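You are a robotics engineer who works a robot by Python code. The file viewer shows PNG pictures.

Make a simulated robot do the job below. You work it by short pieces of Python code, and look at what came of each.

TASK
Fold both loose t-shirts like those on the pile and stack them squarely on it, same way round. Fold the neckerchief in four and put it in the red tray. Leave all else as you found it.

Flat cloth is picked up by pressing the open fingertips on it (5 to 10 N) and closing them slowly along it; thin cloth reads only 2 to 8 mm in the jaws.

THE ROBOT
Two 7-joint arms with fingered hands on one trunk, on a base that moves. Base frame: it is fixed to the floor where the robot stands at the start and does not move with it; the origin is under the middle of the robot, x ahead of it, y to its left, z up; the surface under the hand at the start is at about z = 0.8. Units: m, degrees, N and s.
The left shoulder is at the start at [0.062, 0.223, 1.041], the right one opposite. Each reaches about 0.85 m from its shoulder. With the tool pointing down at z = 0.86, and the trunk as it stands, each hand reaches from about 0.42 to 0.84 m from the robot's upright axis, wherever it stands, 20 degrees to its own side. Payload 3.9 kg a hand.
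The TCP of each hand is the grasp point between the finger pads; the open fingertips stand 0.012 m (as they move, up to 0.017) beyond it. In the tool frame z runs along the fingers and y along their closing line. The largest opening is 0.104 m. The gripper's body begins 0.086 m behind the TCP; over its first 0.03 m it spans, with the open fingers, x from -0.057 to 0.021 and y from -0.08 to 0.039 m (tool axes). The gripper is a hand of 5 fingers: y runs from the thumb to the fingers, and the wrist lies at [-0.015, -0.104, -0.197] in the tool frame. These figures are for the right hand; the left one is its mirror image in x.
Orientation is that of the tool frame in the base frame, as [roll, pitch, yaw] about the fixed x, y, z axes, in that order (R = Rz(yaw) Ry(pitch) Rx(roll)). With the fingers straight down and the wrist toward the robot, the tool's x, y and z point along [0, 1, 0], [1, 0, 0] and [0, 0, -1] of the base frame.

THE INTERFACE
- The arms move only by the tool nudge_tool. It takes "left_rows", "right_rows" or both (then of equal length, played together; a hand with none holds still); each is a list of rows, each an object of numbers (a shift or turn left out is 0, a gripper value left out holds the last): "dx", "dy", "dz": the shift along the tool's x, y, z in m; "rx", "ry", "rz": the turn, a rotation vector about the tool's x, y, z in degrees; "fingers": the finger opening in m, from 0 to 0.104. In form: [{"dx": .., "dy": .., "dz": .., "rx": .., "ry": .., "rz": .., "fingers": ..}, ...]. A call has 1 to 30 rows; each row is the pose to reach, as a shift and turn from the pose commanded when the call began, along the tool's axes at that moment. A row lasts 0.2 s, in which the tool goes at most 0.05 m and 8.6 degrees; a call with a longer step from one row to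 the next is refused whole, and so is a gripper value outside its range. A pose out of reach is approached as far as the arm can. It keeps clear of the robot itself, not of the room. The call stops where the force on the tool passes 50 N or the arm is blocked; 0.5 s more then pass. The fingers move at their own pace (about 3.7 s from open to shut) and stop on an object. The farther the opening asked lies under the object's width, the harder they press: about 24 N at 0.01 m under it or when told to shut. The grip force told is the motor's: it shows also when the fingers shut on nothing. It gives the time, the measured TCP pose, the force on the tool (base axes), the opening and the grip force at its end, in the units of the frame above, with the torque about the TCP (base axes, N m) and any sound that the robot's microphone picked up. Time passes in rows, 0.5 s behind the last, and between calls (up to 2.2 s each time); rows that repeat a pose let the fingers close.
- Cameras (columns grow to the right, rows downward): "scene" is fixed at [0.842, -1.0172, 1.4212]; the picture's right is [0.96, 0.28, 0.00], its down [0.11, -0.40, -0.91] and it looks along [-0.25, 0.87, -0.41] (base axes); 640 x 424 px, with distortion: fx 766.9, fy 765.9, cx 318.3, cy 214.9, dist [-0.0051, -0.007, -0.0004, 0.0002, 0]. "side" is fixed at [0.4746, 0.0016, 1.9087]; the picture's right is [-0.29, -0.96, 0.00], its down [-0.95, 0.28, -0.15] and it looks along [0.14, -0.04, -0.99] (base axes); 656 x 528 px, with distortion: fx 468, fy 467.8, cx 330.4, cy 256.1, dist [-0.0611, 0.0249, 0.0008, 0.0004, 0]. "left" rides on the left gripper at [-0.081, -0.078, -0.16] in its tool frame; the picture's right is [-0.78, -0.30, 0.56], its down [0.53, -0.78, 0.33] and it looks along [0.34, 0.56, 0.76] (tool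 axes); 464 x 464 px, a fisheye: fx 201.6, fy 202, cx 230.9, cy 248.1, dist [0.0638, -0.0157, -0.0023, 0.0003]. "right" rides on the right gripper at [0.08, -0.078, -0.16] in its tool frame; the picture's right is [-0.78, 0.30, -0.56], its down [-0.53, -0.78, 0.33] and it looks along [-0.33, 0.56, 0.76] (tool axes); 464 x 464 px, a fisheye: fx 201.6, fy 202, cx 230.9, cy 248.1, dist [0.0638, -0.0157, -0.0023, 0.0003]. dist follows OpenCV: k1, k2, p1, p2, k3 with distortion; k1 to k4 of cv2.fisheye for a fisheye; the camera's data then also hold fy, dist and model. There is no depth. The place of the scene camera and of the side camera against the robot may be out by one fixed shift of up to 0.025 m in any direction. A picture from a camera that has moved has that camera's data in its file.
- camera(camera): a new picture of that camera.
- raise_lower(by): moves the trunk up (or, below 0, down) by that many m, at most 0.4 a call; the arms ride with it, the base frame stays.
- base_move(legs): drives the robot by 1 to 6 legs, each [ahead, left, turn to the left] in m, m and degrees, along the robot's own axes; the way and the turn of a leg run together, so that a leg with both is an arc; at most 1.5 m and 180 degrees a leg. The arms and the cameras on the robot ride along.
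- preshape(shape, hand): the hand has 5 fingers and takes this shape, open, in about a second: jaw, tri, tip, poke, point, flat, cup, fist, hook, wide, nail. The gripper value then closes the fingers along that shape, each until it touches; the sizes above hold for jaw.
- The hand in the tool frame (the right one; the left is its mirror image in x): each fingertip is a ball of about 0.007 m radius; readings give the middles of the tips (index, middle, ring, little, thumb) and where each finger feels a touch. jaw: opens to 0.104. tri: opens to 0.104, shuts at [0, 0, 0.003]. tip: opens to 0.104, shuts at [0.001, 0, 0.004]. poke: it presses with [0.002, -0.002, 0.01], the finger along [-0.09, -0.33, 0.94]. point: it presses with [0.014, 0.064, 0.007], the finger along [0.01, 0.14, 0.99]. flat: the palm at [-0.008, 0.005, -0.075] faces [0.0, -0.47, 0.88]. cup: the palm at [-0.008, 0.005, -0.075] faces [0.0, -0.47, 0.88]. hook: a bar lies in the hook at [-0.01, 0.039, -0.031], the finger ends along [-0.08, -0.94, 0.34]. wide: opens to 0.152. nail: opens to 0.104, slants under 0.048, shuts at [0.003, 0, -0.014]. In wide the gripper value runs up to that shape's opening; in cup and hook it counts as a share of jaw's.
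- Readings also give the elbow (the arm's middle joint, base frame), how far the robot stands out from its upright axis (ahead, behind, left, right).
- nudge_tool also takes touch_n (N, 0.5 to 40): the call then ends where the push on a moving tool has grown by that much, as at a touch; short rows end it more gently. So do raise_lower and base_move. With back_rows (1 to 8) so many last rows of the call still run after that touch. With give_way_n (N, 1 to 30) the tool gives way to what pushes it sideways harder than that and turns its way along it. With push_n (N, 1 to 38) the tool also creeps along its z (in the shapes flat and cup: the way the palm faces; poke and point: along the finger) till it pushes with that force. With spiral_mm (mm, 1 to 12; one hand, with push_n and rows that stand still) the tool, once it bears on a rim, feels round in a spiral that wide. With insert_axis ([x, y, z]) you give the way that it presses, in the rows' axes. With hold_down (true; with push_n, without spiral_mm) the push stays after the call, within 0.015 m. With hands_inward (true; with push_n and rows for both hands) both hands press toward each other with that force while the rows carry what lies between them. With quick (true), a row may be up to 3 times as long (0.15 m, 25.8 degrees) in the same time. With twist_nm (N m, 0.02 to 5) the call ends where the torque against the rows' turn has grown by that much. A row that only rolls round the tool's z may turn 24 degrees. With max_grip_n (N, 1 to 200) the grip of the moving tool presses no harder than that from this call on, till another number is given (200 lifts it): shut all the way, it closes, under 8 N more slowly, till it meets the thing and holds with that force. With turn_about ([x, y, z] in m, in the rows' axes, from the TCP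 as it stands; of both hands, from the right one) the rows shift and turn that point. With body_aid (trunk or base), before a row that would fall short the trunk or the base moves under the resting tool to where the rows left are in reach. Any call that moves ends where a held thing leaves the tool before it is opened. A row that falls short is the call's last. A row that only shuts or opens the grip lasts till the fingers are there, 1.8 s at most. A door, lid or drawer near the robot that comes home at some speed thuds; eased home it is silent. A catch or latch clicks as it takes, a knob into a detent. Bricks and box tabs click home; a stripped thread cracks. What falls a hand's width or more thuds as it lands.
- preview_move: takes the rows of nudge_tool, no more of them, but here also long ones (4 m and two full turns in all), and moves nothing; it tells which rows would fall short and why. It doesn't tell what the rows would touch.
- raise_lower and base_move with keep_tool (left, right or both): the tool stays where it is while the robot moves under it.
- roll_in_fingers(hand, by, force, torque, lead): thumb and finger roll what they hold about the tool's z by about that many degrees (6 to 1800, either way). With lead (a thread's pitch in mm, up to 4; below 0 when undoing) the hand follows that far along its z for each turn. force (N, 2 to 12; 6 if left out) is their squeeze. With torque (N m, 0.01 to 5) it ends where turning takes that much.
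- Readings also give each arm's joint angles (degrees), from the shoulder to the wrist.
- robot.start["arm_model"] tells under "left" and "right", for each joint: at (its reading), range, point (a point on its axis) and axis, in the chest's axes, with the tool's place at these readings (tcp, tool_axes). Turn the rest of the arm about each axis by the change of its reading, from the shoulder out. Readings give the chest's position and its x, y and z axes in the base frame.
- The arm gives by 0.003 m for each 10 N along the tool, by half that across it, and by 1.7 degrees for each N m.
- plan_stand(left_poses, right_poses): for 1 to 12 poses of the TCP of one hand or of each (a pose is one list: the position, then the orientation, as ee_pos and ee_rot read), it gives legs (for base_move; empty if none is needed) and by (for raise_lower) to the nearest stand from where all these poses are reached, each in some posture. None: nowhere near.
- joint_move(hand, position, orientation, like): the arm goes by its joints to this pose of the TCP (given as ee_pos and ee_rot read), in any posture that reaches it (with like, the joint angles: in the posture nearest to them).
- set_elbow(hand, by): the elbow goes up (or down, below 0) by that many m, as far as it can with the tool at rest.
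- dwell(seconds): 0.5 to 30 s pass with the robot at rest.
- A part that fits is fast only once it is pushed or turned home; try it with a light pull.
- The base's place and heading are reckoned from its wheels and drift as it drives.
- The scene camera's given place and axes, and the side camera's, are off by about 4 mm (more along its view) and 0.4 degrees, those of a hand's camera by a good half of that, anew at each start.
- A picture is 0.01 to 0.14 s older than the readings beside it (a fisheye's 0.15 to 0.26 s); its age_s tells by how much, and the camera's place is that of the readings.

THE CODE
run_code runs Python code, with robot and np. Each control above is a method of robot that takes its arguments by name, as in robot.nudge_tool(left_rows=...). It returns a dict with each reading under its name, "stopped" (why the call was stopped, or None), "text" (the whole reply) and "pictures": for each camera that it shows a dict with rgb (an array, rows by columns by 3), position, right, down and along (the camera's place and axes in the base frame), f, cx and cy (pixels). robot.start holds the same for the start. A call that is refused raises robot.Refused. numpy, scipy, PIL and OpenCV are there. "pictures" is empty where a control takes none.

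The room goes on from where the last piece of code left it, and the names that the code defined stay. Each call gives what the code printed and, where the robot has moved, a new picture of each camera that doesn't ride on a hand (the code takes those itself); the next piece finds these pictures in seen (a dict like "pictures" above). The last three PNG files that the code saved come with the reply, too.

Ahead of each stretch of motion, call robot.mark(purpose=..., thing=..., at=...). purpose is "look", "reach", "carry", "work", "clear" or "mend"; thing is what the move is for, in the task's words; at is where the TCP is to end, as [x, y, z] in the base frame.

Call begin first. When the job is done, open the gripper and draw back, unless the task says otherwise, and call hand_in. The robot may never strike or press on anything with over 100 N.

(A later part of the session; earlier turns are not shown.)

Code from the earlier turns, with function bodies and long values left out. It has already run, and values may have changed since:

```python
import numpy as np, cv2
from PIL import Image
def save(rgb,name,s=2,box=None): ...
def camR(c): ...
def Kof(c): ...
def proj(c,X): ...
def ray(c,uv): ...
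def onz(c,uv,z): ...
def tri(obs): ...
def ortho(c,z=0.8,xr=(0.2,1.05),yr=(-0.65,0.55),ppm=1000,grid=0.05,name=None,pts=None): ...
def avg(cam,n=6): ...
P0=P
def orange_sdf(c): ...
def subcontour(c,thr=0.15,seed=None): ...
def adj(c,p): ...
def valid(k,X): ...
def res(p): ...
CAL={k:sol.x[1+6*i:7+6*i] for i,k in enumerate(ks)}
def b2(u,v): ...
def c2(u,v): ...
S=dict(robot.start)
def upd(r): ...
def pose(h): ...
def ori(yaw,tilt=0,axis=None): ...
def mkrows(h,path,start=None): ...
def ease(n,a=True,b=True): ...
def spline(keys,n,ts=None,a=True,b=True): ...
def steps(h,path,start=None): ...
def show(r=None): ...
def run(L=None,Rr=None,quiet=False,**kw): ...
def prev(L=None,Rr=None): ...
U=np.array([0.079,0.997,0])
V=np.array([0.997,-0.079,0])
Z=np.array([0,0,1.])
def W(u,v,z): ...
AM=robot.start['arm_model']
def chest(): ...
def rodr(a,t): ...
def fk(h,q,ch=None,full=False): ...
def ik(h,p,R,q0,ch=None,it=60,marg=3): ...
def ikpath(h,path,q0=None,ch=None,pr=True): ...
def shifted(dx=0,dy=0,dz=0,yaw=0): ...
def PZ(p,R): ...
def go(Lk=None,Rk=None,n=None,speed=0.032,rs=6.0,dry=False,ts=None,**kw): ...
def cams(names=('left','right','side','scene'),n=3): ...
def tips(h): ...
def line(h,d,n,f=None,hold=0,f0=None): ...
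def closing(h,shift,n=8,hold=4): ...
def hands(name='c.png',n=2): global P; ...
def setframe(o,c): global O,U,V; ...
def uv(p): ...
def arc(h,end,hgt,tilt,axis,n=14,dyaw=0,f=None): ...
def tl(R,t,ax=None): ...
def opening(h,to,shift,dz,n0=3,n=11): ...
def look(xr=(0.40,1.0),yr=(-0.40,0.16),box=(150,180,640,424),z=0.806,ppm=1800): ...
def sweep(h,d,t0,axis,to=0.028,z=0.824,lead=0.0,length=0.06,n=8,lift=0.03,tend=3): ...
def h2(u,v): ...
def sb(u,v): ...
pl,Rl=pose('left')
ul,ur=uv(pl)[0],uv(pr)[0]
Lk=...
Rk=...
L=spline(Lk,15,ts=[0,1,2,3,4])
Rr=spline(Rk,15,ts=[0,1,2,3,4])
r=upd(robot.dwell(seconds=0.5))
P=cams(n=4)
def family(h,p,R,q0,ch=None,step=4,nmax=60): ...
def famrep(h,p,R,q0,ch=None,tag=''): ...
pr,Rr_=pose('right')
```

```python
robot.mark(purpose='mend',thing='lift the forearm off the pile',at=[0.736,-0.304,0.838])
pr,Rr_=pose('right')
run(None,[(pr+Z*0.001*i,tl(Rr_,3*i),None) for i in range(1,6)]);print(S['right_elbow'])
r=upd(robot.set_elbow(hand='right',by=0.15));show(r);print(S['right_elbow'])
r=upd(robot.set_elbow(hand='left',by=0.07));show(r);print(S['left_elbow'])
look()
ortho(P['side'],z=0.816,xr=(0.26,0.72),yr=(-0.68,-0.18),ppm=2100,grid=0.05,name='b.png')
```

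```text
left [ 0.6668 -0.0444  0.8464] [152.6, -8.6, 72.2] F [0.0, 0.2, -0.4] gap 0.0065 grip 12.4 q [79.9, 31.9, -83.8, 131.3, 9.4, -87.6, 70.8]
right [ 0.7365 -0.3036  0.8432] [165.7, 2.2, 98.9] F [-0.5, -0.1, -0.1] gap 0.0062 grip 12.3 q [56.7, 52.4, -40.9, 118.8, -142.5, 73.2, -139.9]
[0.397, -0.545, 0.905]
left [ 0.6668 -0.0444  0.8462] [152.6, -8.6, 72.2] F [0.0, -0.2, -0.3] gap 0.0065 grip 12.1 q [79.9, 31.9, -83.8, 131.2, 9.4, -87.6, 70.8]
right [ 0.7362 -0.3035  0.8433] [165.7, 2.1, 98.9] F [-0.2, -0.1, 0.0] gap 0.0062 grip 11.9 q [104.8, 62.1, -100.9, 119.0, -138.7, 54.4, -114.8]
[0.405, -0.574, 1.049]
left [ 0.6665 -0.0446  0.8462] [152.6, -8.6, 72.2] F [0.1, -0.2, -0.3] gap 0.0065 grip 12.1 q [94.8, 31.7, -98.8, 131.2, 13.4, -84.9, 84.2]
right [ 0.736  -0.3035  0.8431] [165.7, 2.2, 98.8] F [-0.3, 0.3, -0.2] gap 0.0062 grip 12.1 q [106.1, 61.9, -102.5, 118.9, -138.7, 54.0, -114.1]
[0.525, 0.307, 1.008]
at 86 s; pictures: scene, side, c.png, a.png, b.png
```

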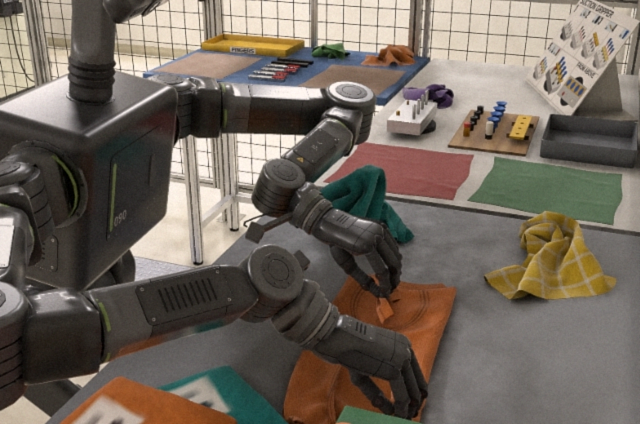

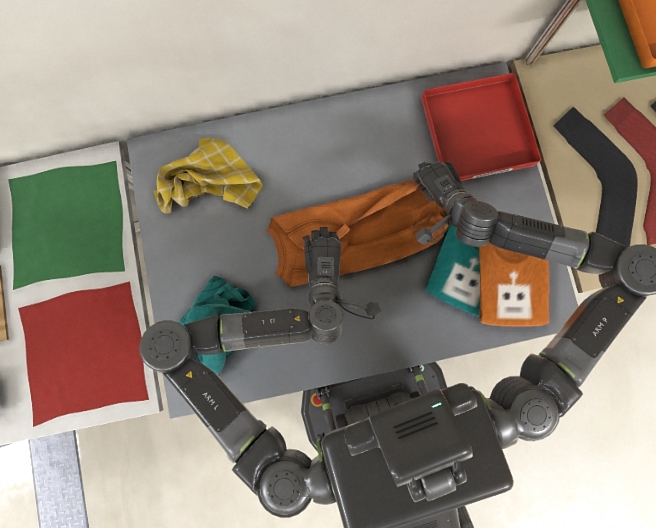

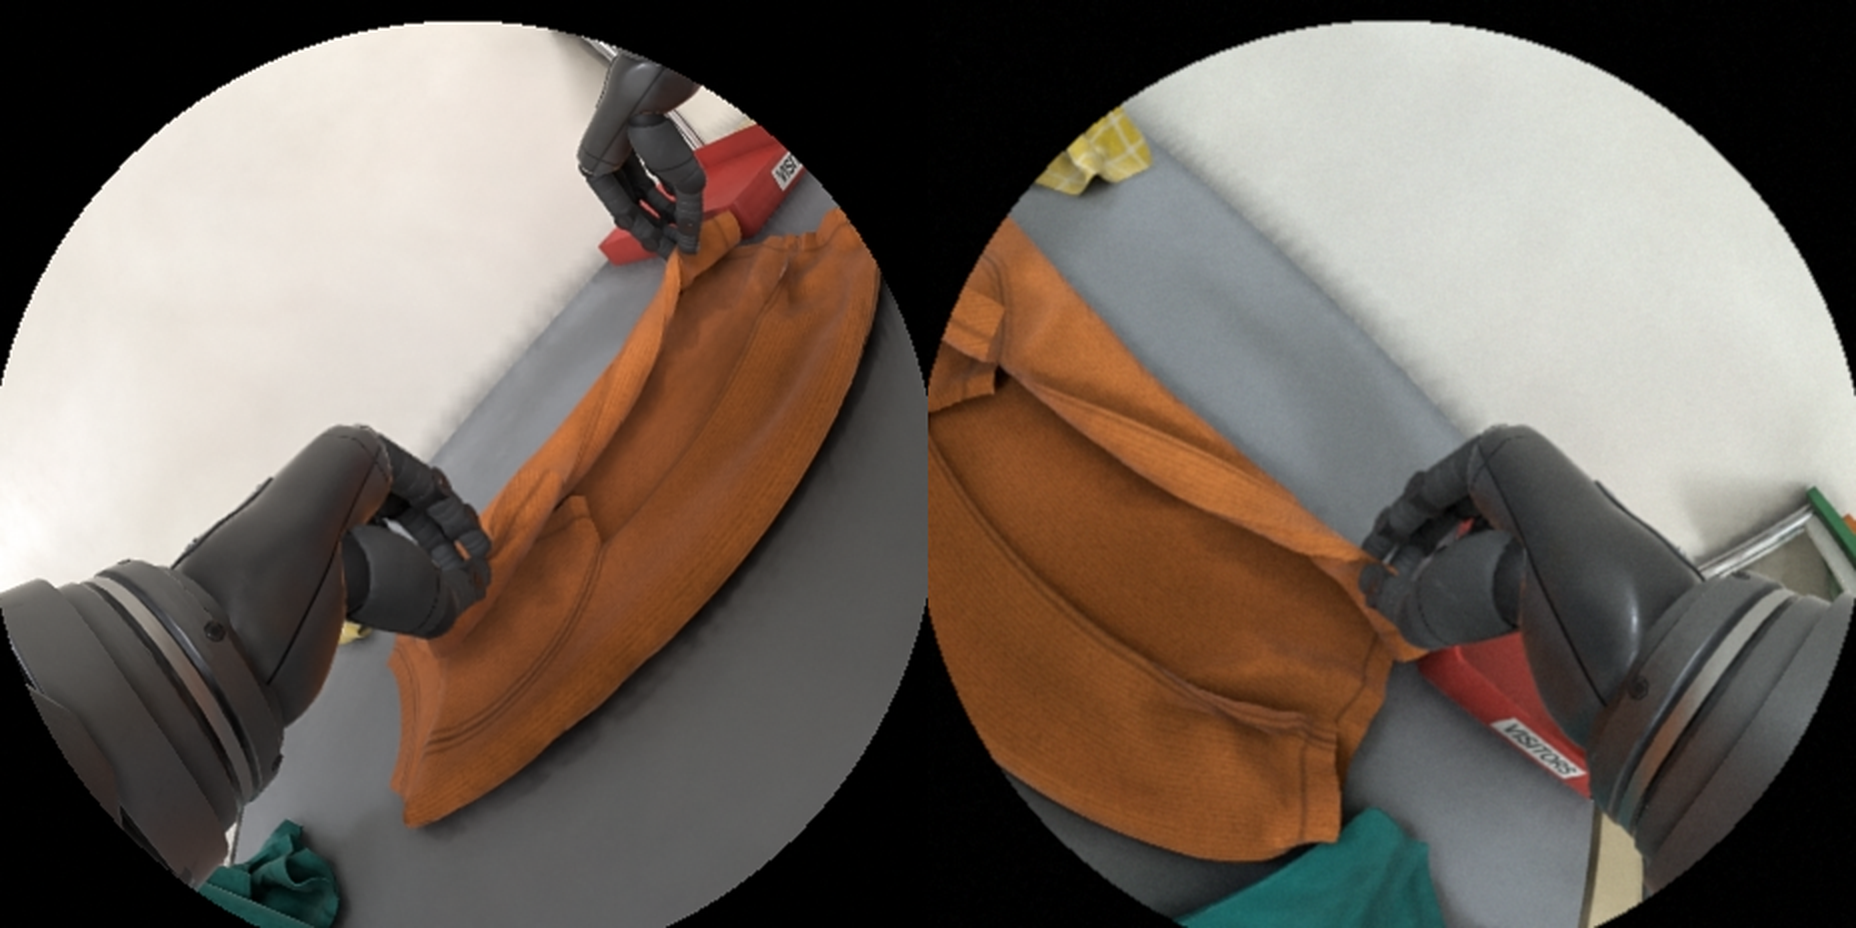

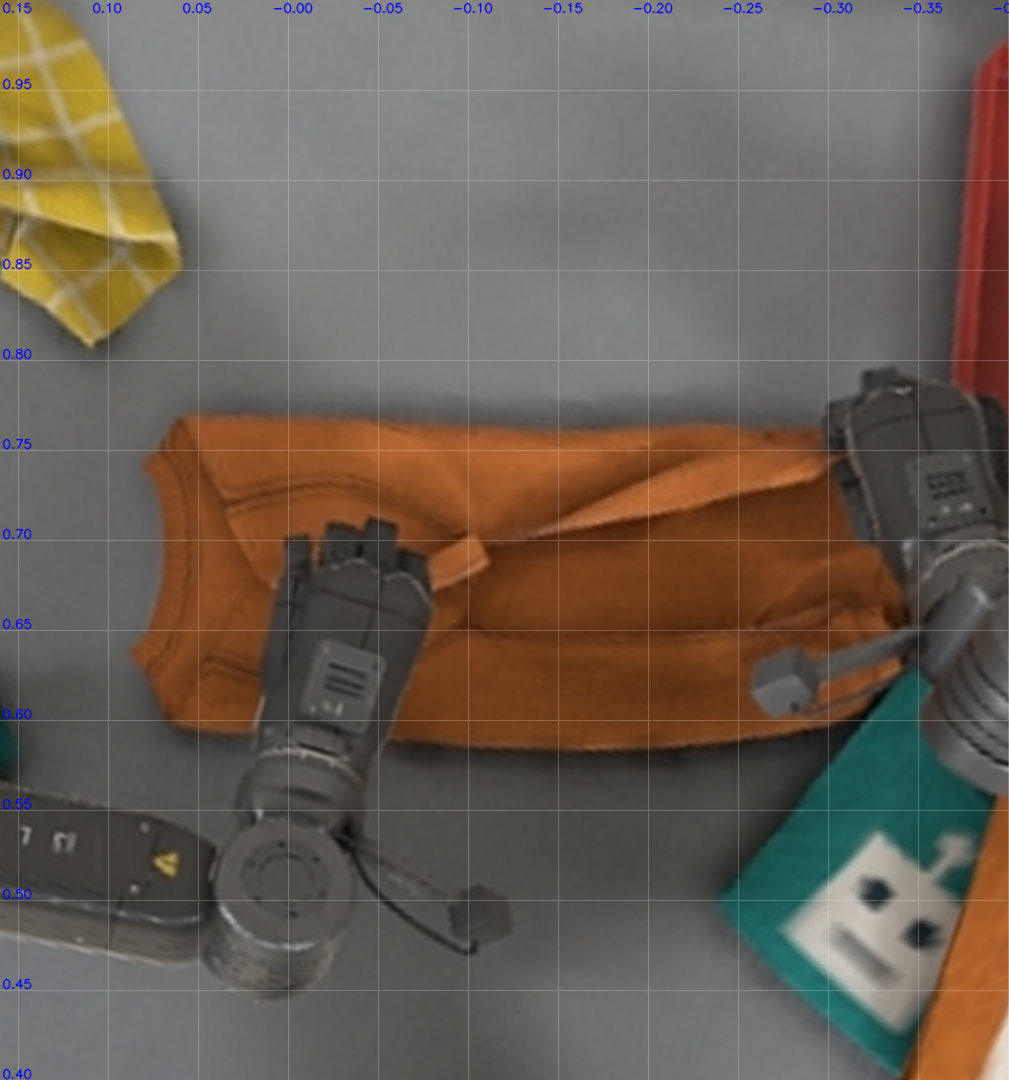

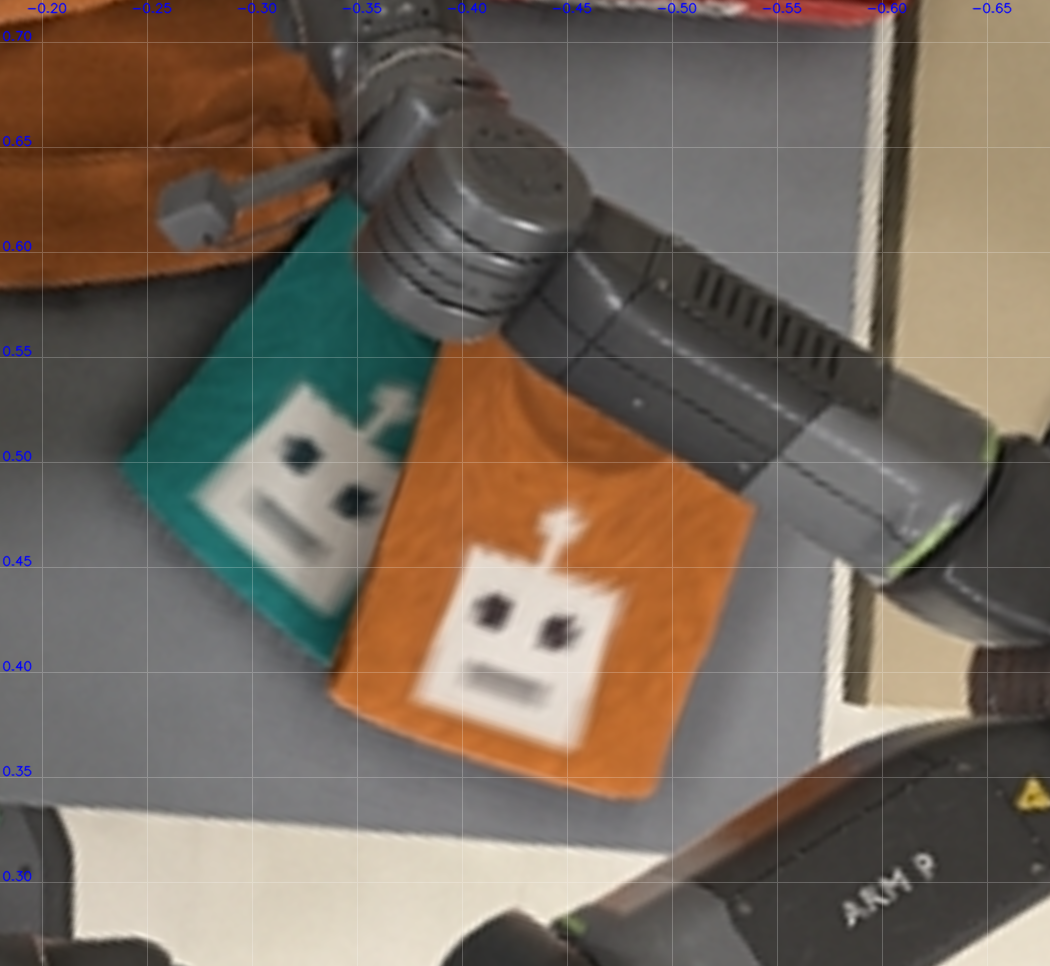

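```python
def guard(h,path,ch=None,verbose=True):
    o=ikpath(h,path,pr=False,ch=ch); rg=np.array(AM[h]['range'])
    Q=np.array([x[0] for x in o]); mg=np.minimum(Q-rg[:,0],rg[:,1]-Q).min(0)
    ez=min(x[3][3][2] for x in o); wz=min(x[3][5][2] for x in o); er=max(x[1] for x in o)
    if verbose: print(h,'margins',np.round(mg).astype(int),'elbow z>=%.2f wrist z>=%.2f err %.3f'%(ez,wz,er),'end q',np.round(Q[-1]).astype(int))
    return mg[4]>12 and ez>0.95
L=sweep('left',-V,27,-U,lead=0.004,z=0.833,length=0.055,tend=2);Rr=sweep('right',-V,14,-U,lead=0.002,z=0.827,length=0.05,tend=0)
# come down a little while the fingers begin to open
for P_,dz in((L,0.008),(Rr,0.011)):
    for i in(0,1,2): P_[i]=(P_[i][0]-Z*dz*(0.6,1,0.6)[i],P_[i][1],P_[i][2])
ok=guard('left',L)&guard('right',Rr); r=prev(L,Rr);print(steps('left',L),steps('right',Rr))
if ok and 'every row' in r['text']:
    robot.mark(purpose='clear',thing='orange t-shirt: let go of the far side',at=[float(x) for x in L[-1][0]])
    run(L,Rr); look(); print(S['left_elbow'],S['right_elbow'])
```

```text
left margins [ 69  55  48  11 112  29  87] elbow z>=1.01 wrist z>=0.97 err 0.000 end q [101  32 -88 133  52 -86  82]
right margins [57 83 43 20 24 52 49] elbow z>=1.05 wrist z>=1.00 err 0.000 end q [ 113   64 -102  124 -117   63 -122]
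every row is in reach
left fingertips at the last pose, as now bent (base frame): [[0.601, -0.052, 0.861], [0.605, -0.035, 0.861], [0.607, -0.019, 0.864], [0.613, -0.005, 0.876], [0.59, -0.043, 0.863]]
right fingertips at the last pose, as now bent (base frame): [[0.68, -0.295, 0.854], [0.681, -0.312, 0.854], [0.679, -0.328, 0.857], [0.683, -0.343, 0.869], [0.666, -0.301, 0.856]]
[np.float64(0.01843908891458578), np.float64(6.250000000000002)] [np.float64(0.01843908891458578), np.float64(3.5000000000000018)]
left [ 0.5929 -0.0424  0.8628] [176.4, -1.0, 70.3] F [-0.2, 0.4, -0.3] gap 0.0291 grip 0.1 q [101.7, 32.0, -87.7, 133.4, 52.3, -86.5, 82.2]
right [ 0.6697 -0.3022  0.8569] [179.4, -0.3, 99.1] F [-0.2, 0.1, -0.2] gap 0.0278 grip 0.1 q [112.3, 64.7, -100.6, 123.9, -116.7, 64.1, -122.6]
[0.526, 0.309, 1.046] [0.39, -0.581, 1.068]
at 89 s; pictures: scene, side, c.png, a.png, b.png
```

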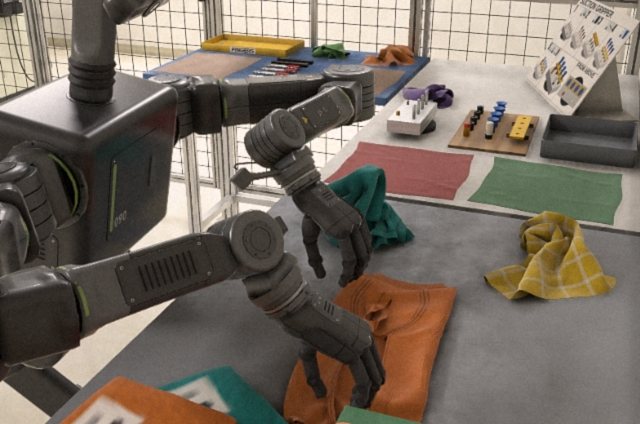

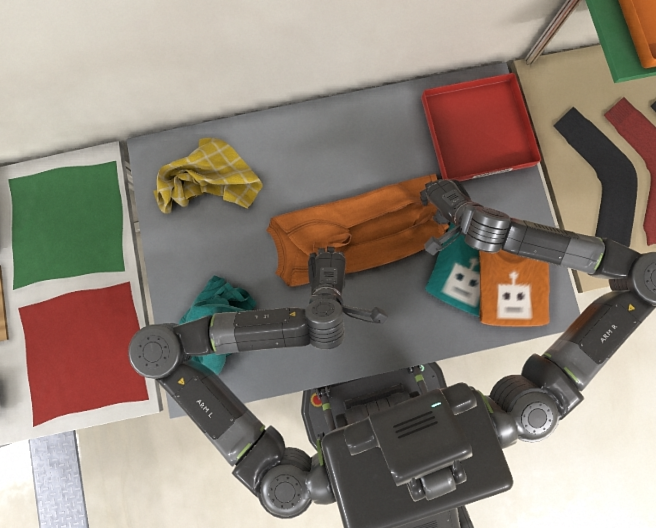

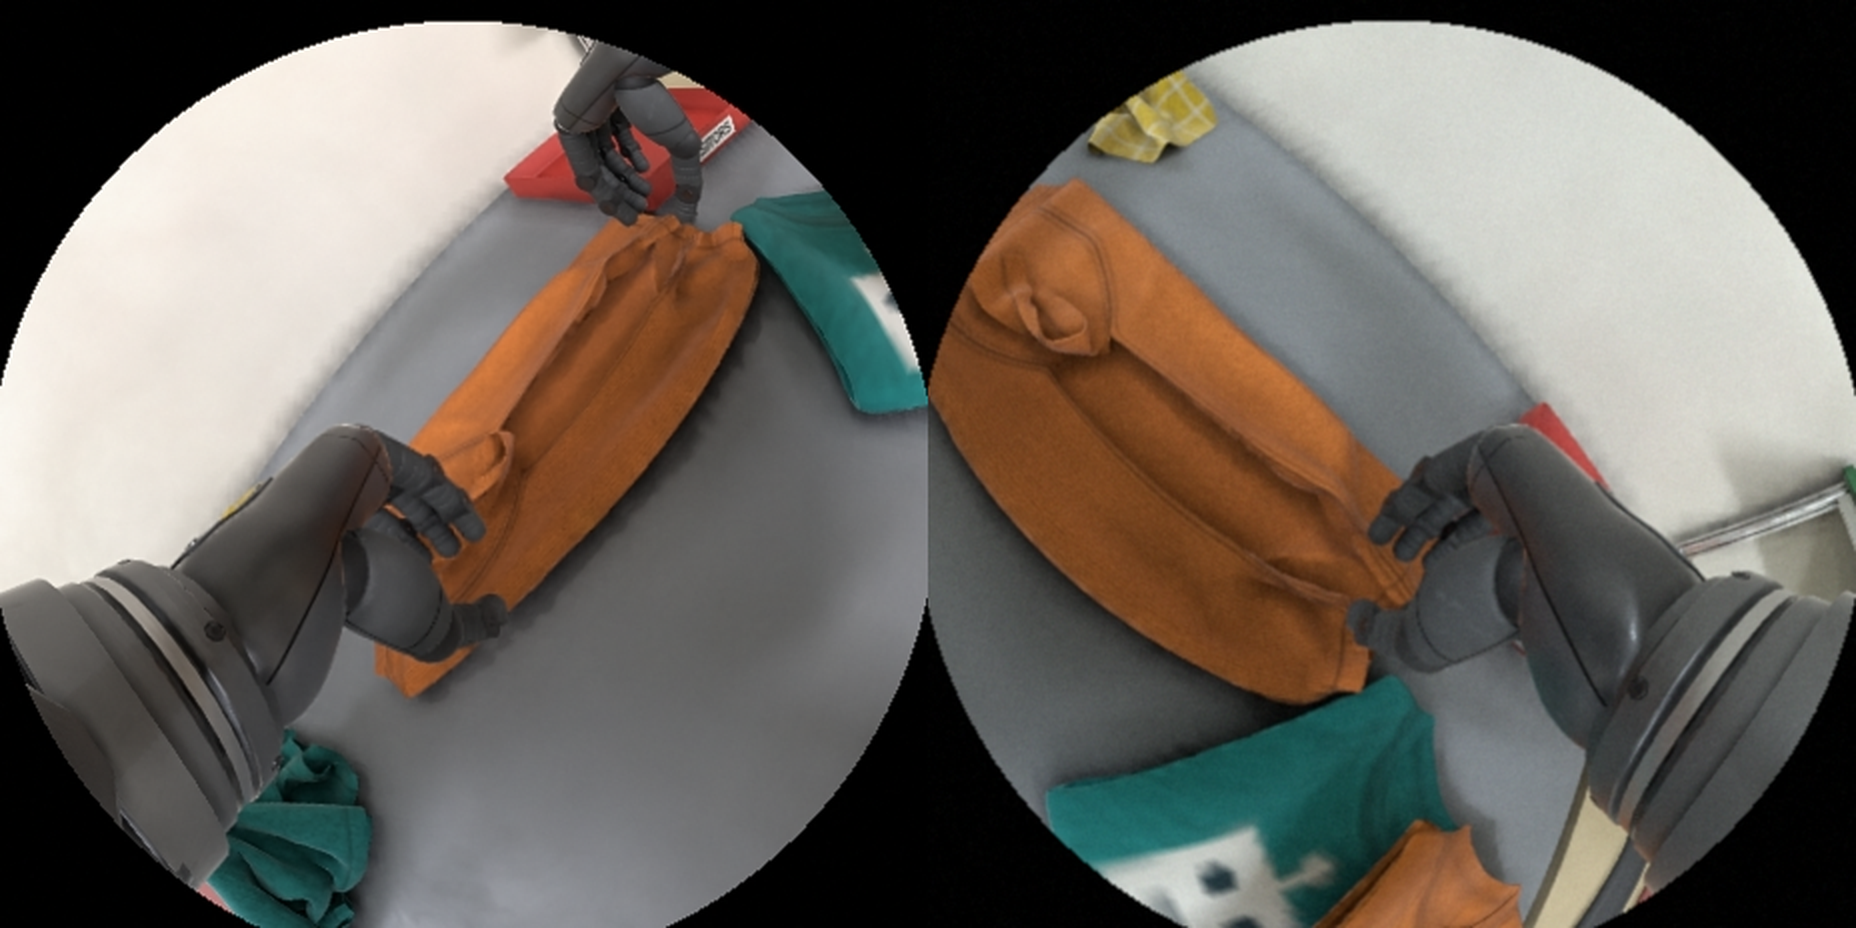

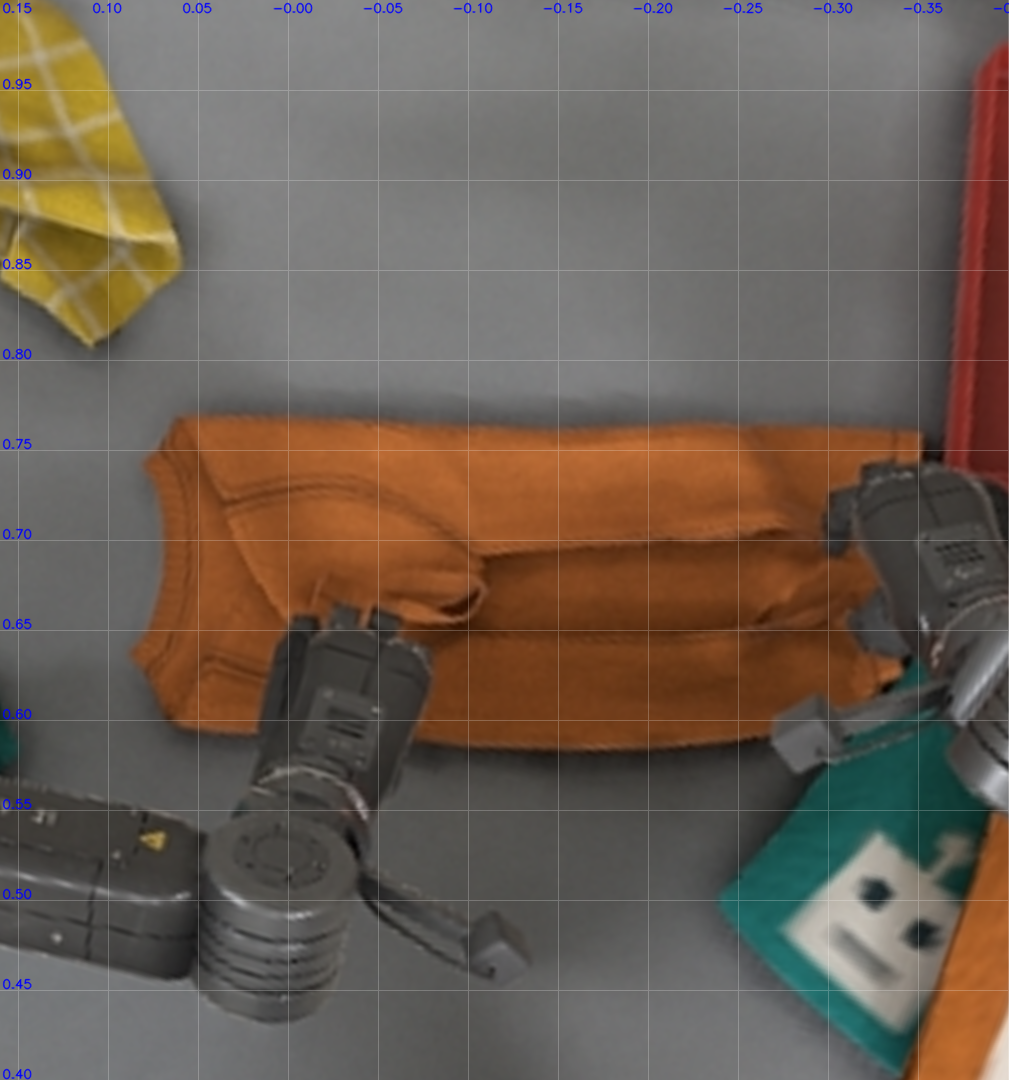

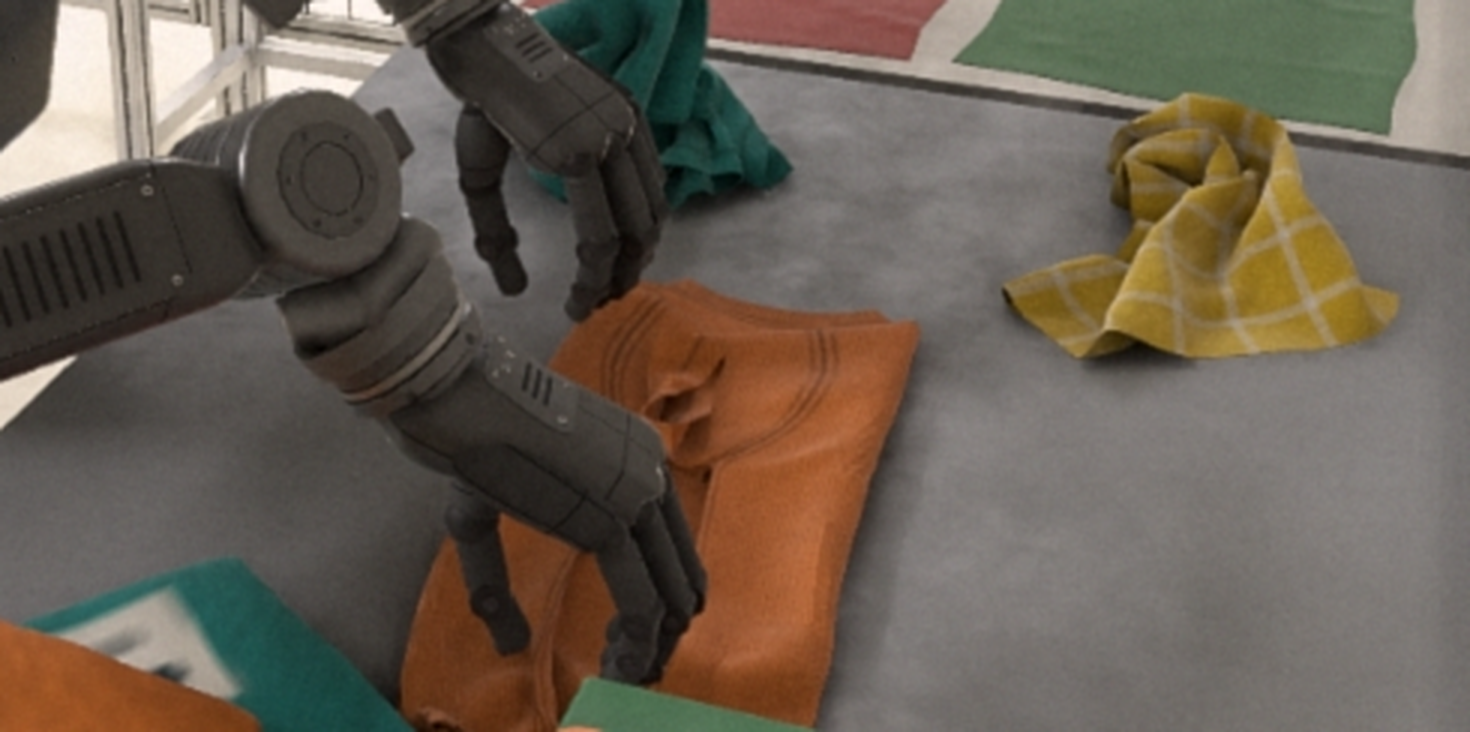

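```python
oL=ori(-20)
Lk=[(np.array([0.66,-0.052,.876]),oL,0.016),(np.array([0.70,-0.06,.862]),oL,0.016),(np.array([0.703,-0.061,.835]),oL,0.016),(np.array([0.68,-0.055,.829]),oL,0.016),(np.array([0.625,-0.042,.827]),oL,0.016),(np.array([0.60,-0.038,.86]),oL,0.016)]
path=spline([(*pose('left'),None)]+Lk,20)
if guard('left',path):
    robot.mark(purpose='work',thing='orange t-shirt: stroke the far cuff flat',at=[0.625,-0.042,0.827])
    run(path,None); look()
ortho(adj(P0['side'],CAL['side']),z=0.816,xr=(0.26,0.72),yr=(-0.68,-0.18),ppm=2100,grid=0.05,name='a.png')
```

```text
left margins [ 67  50  57  12 104  29  91] elbow z>=1.02 wrist z>=1.02 err 0.000 end q [101  33 -87 130  57 -84  78]
left [ 0.5995 -0.038   0.8608] [-179.9, -0.1, 69.7] F [-0.2, -0.1, 0.0] gap 0.0153 grip 0.1 q [101.1, 33.1, -86.5, 130.0, 56.8, -84.4, 77.8]
right [ 0.6691 -0.3024  0.8572] [179.4, -0.3, 99.1] F [-0.3, 0.0, -0.3] gap 0.0278 grip 0.1 q [112.2, 64.7, -100.7, 124.0, -116.8, 64.0, -122.5]
at 93 s; pictures: scene, side, c.png, b.png, a.png
```

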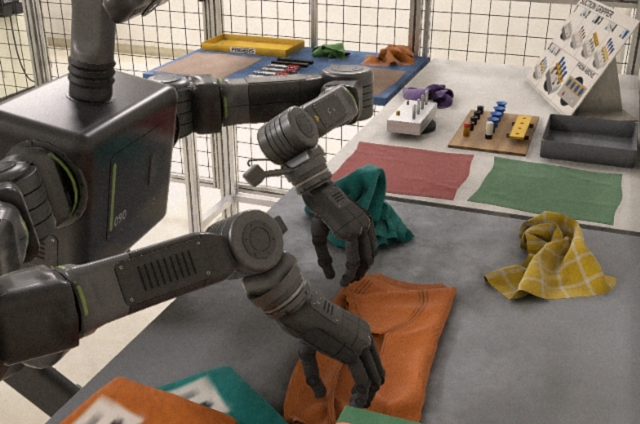

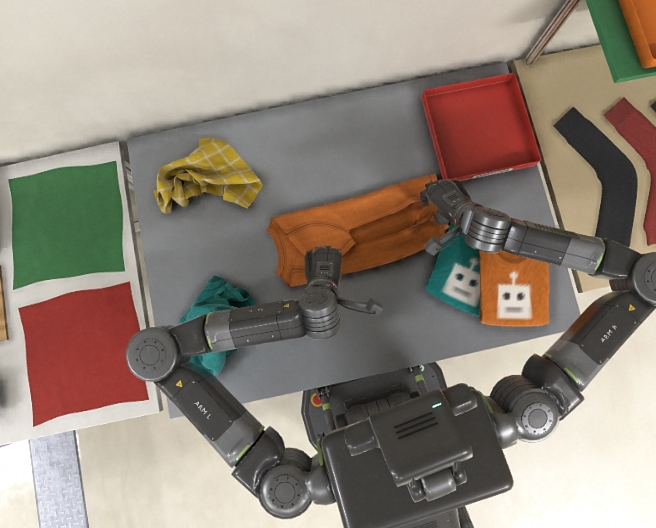

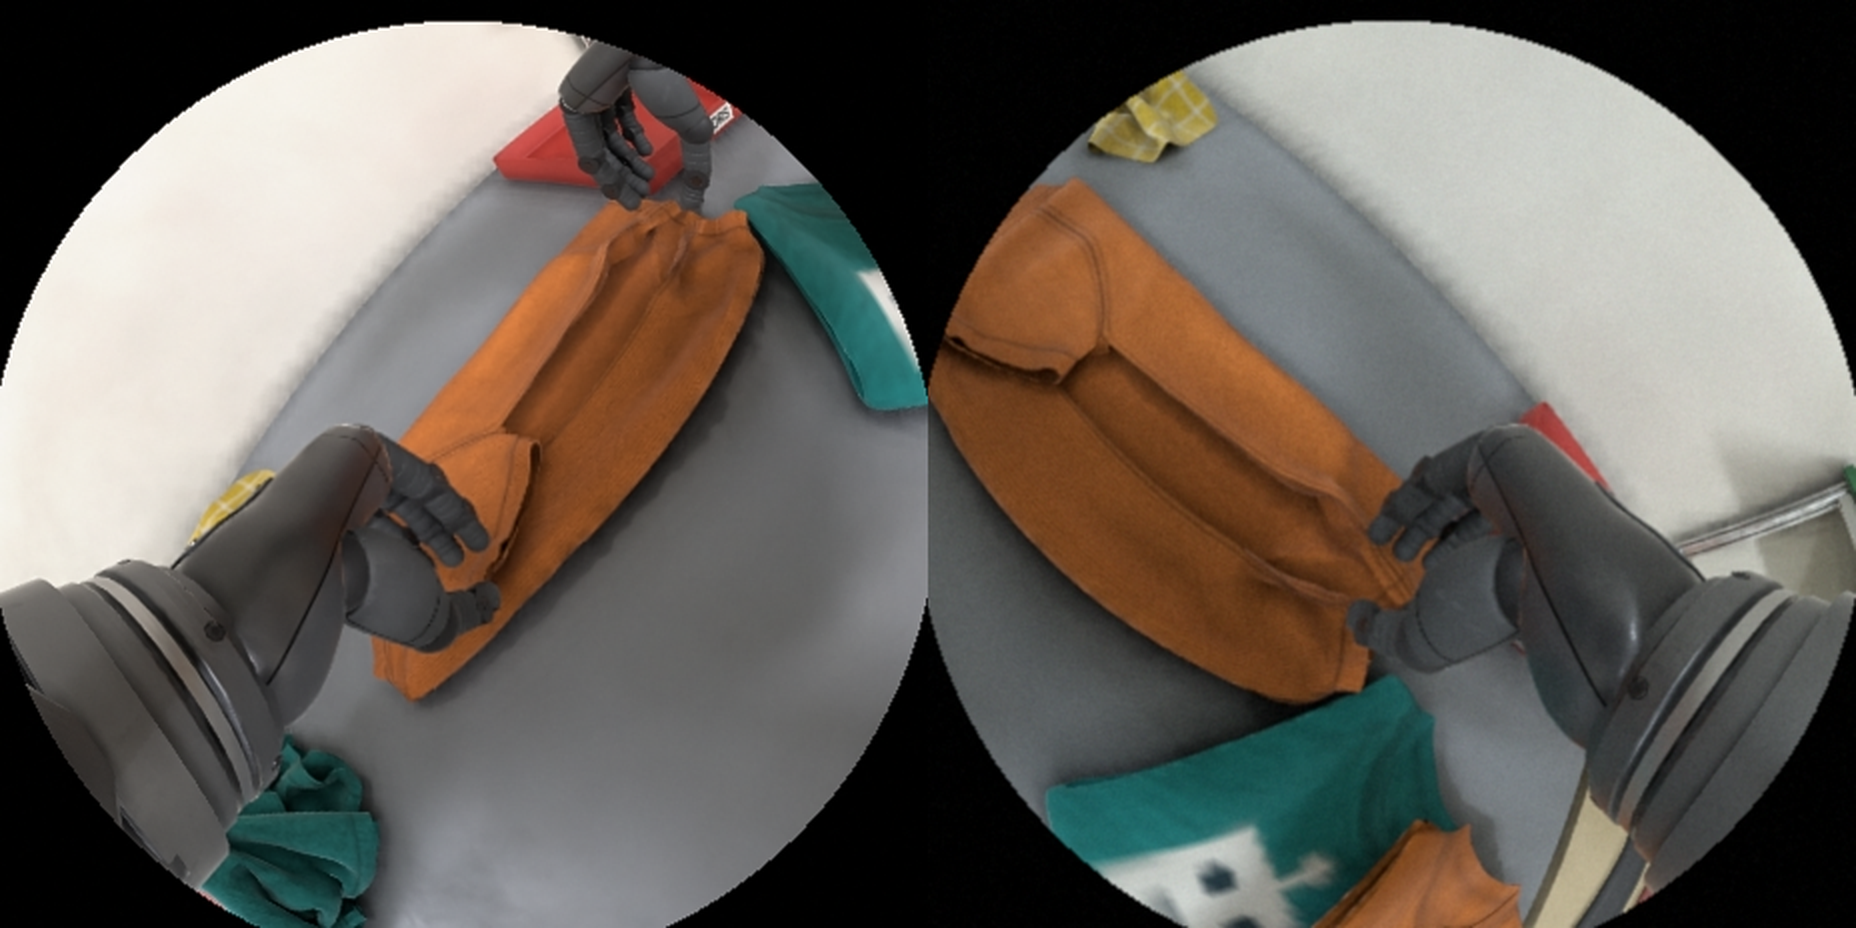

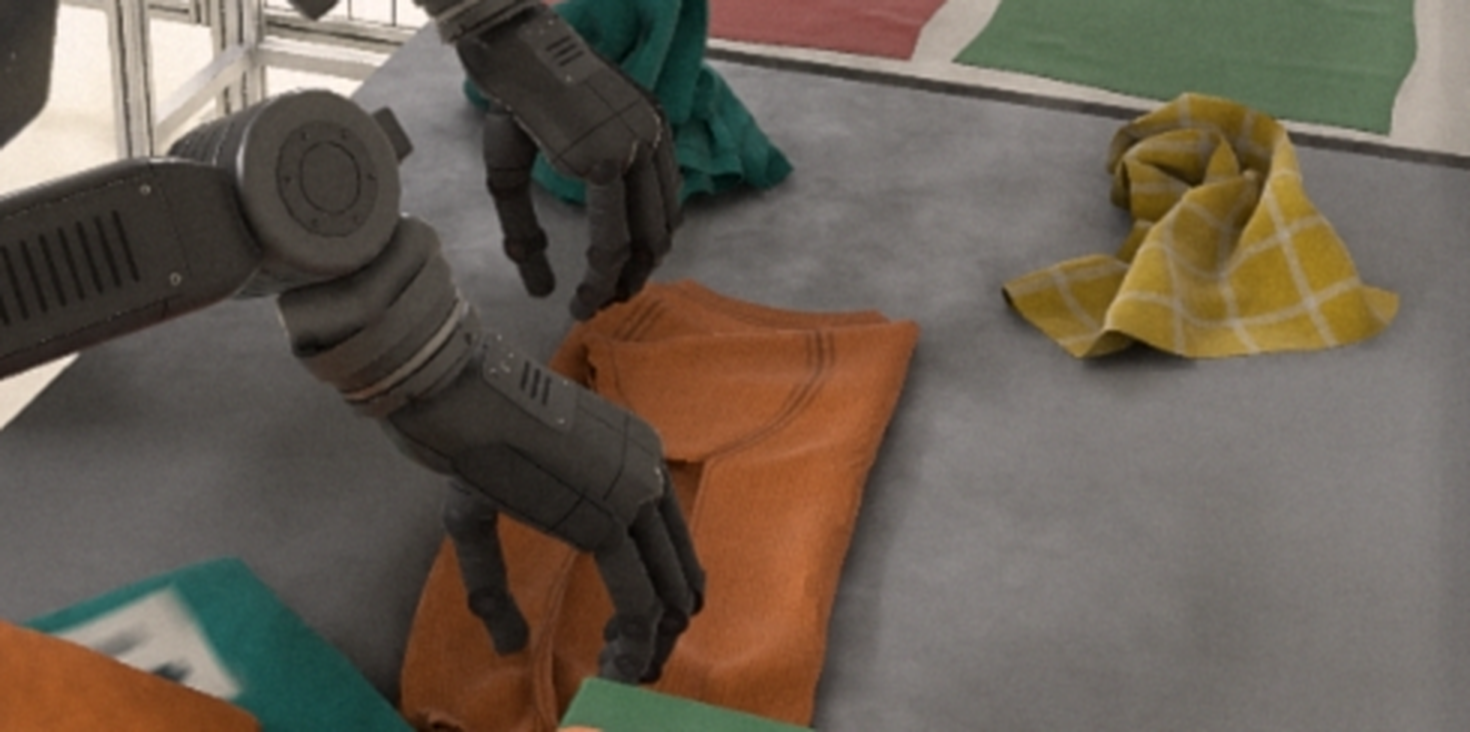

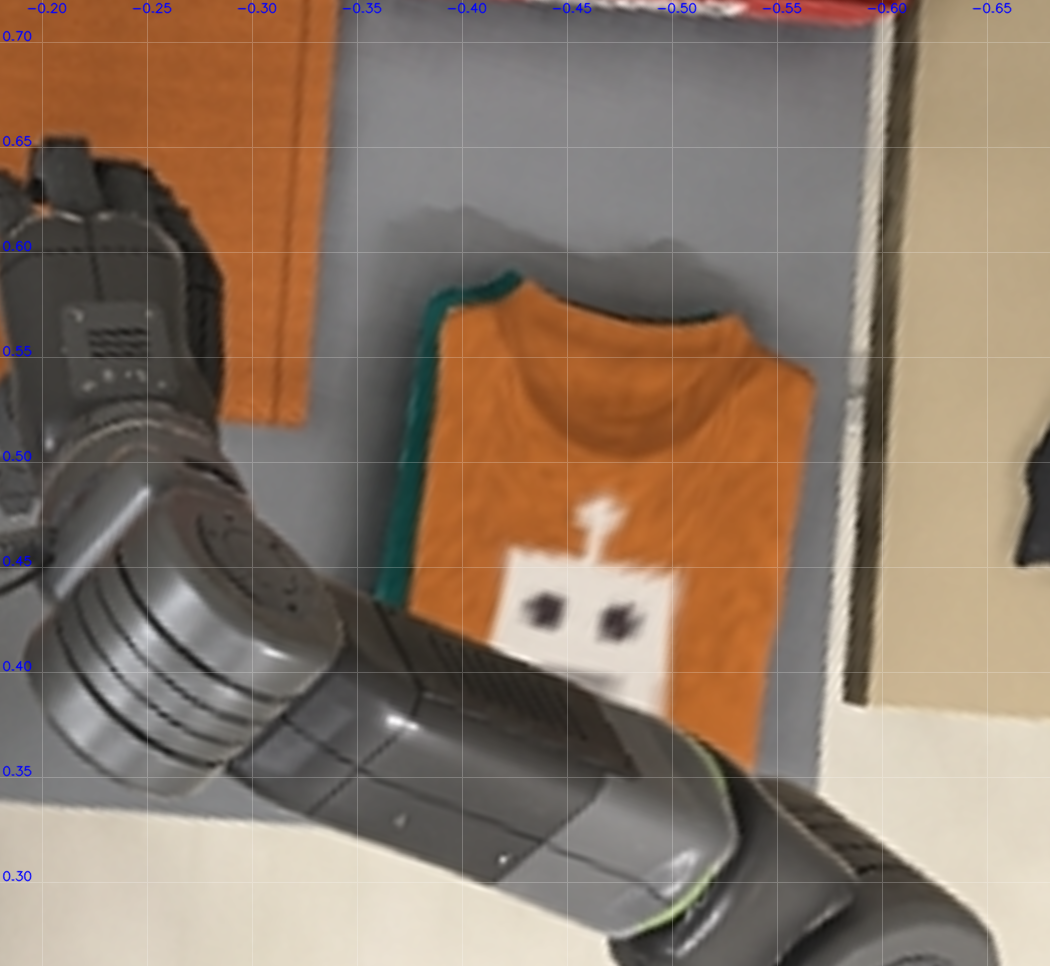

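```python
ims=[ortho(c,z=0.0,xr=(-1.0,1.2),yr=(-1.8,1.4),ppm=250,grid=0.2) for c in[adj(P0['side'],CAL['side']),P0['right'],P0['left'],P0['scene']]]
Image.fromarray(np.vstack([np.hstack(ims[:2]),np.hstack(ims[2:])])).save('a.png')
```

```text
at 93 s; pictures: a.png
```

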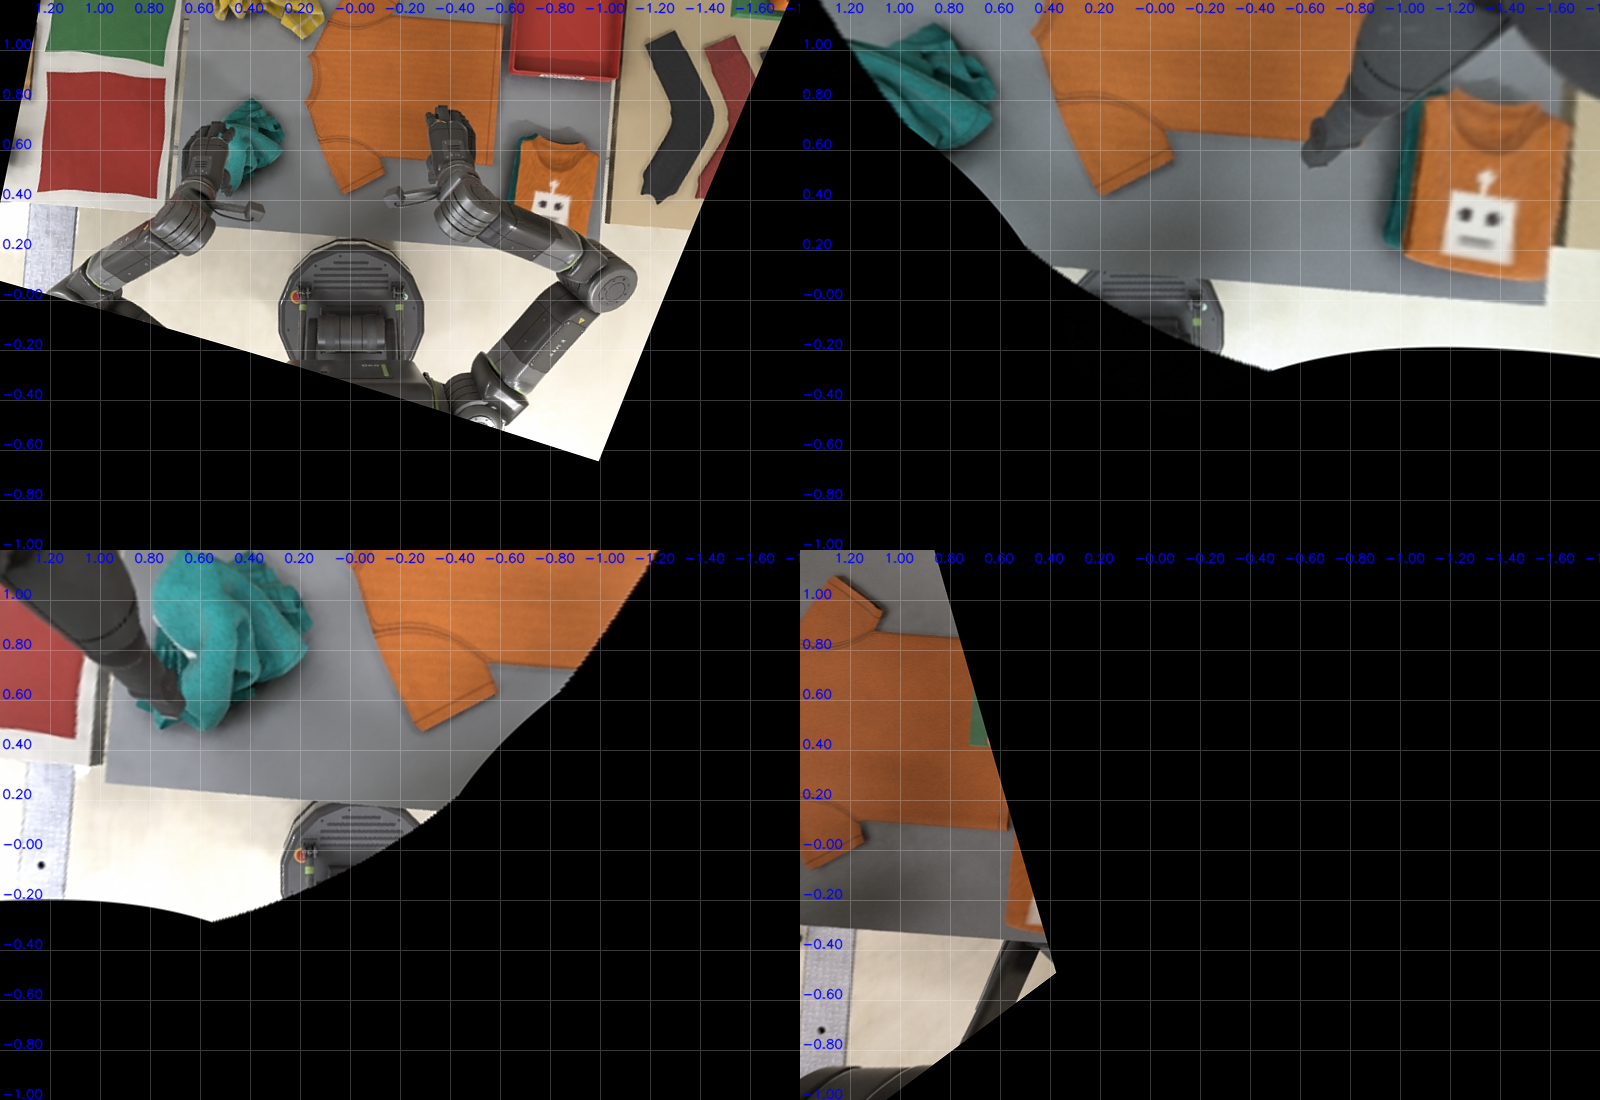

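```python
robot.mark(purpose='mend',thing='the pile: put its two shirts back in place',at=[0.55,-0.28,0.85])
r=upd(robot.raise_lower(by=0.11)); show(r); print(S['chest position'],S['chest axes'],S['left_elbow'],S['right_elbow'])
r=upd(robot.base_move(legs=[[-0.15,-0.30,-8]])); show(r); print(S['robot x, y, heading'],S['chest position'])
look(xr=(0.26,0.80),yr=(-0.68,-0.10),z=0.816,ppm=1900,box=(0,200,500,424))
```

```text
left [ 0.6009 -0.0384  0.9698] [-179.7, 0.2, 69.8] F [-0.1, 0.0, -0.1] gap 0.0153 grip 0.0 q [72.1, 29.0, -65.6, 122.6, 47.7, -94.4, 60.3]
right [ 0.6702 -0.3025  0.9664] [179.7, -0.4, 99.1] F [0.0, 0.0, 0.0] gap 0.0278 grip 0.1 q [80.3, 59.7, -73.6, 115.4, -120.3, 71.3, -131.9]
[0.1608, -0.0706, 1.1608] [[0.9987, -0.0032, -0.0513], [0.0032, 1.0, 0.001], [0.0513, -0.0011, 0.9987]] [0.479, 0.296, 1.062] [0.376, -0.566, 1.125]
left [ 0.4306 -0.3808  0.9704] [-179.8, 0.1, 61.8] F [0.0, 0.4, 0.1] gap 0.0153 grip 0.1 q [72.2, 29.0, -65.7, 122.7, 47.7, -94.5, 60.5]
right [ 0.4629 -0.6516  0.9671] [179.6, -0.4, 91.2] F [-0.2, 0.0, 0.1] gap 0.0278 grip 0.0 q [80.4, 59.8, -73.7, 115.5, -120.3, 71.2, -131.9]
[0.0063, -0.3506, -8.3] [-0.0094, -0.3514, 1.1608]
at 98 s; pictures: scene, side, c.png, a.png, b.png
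```

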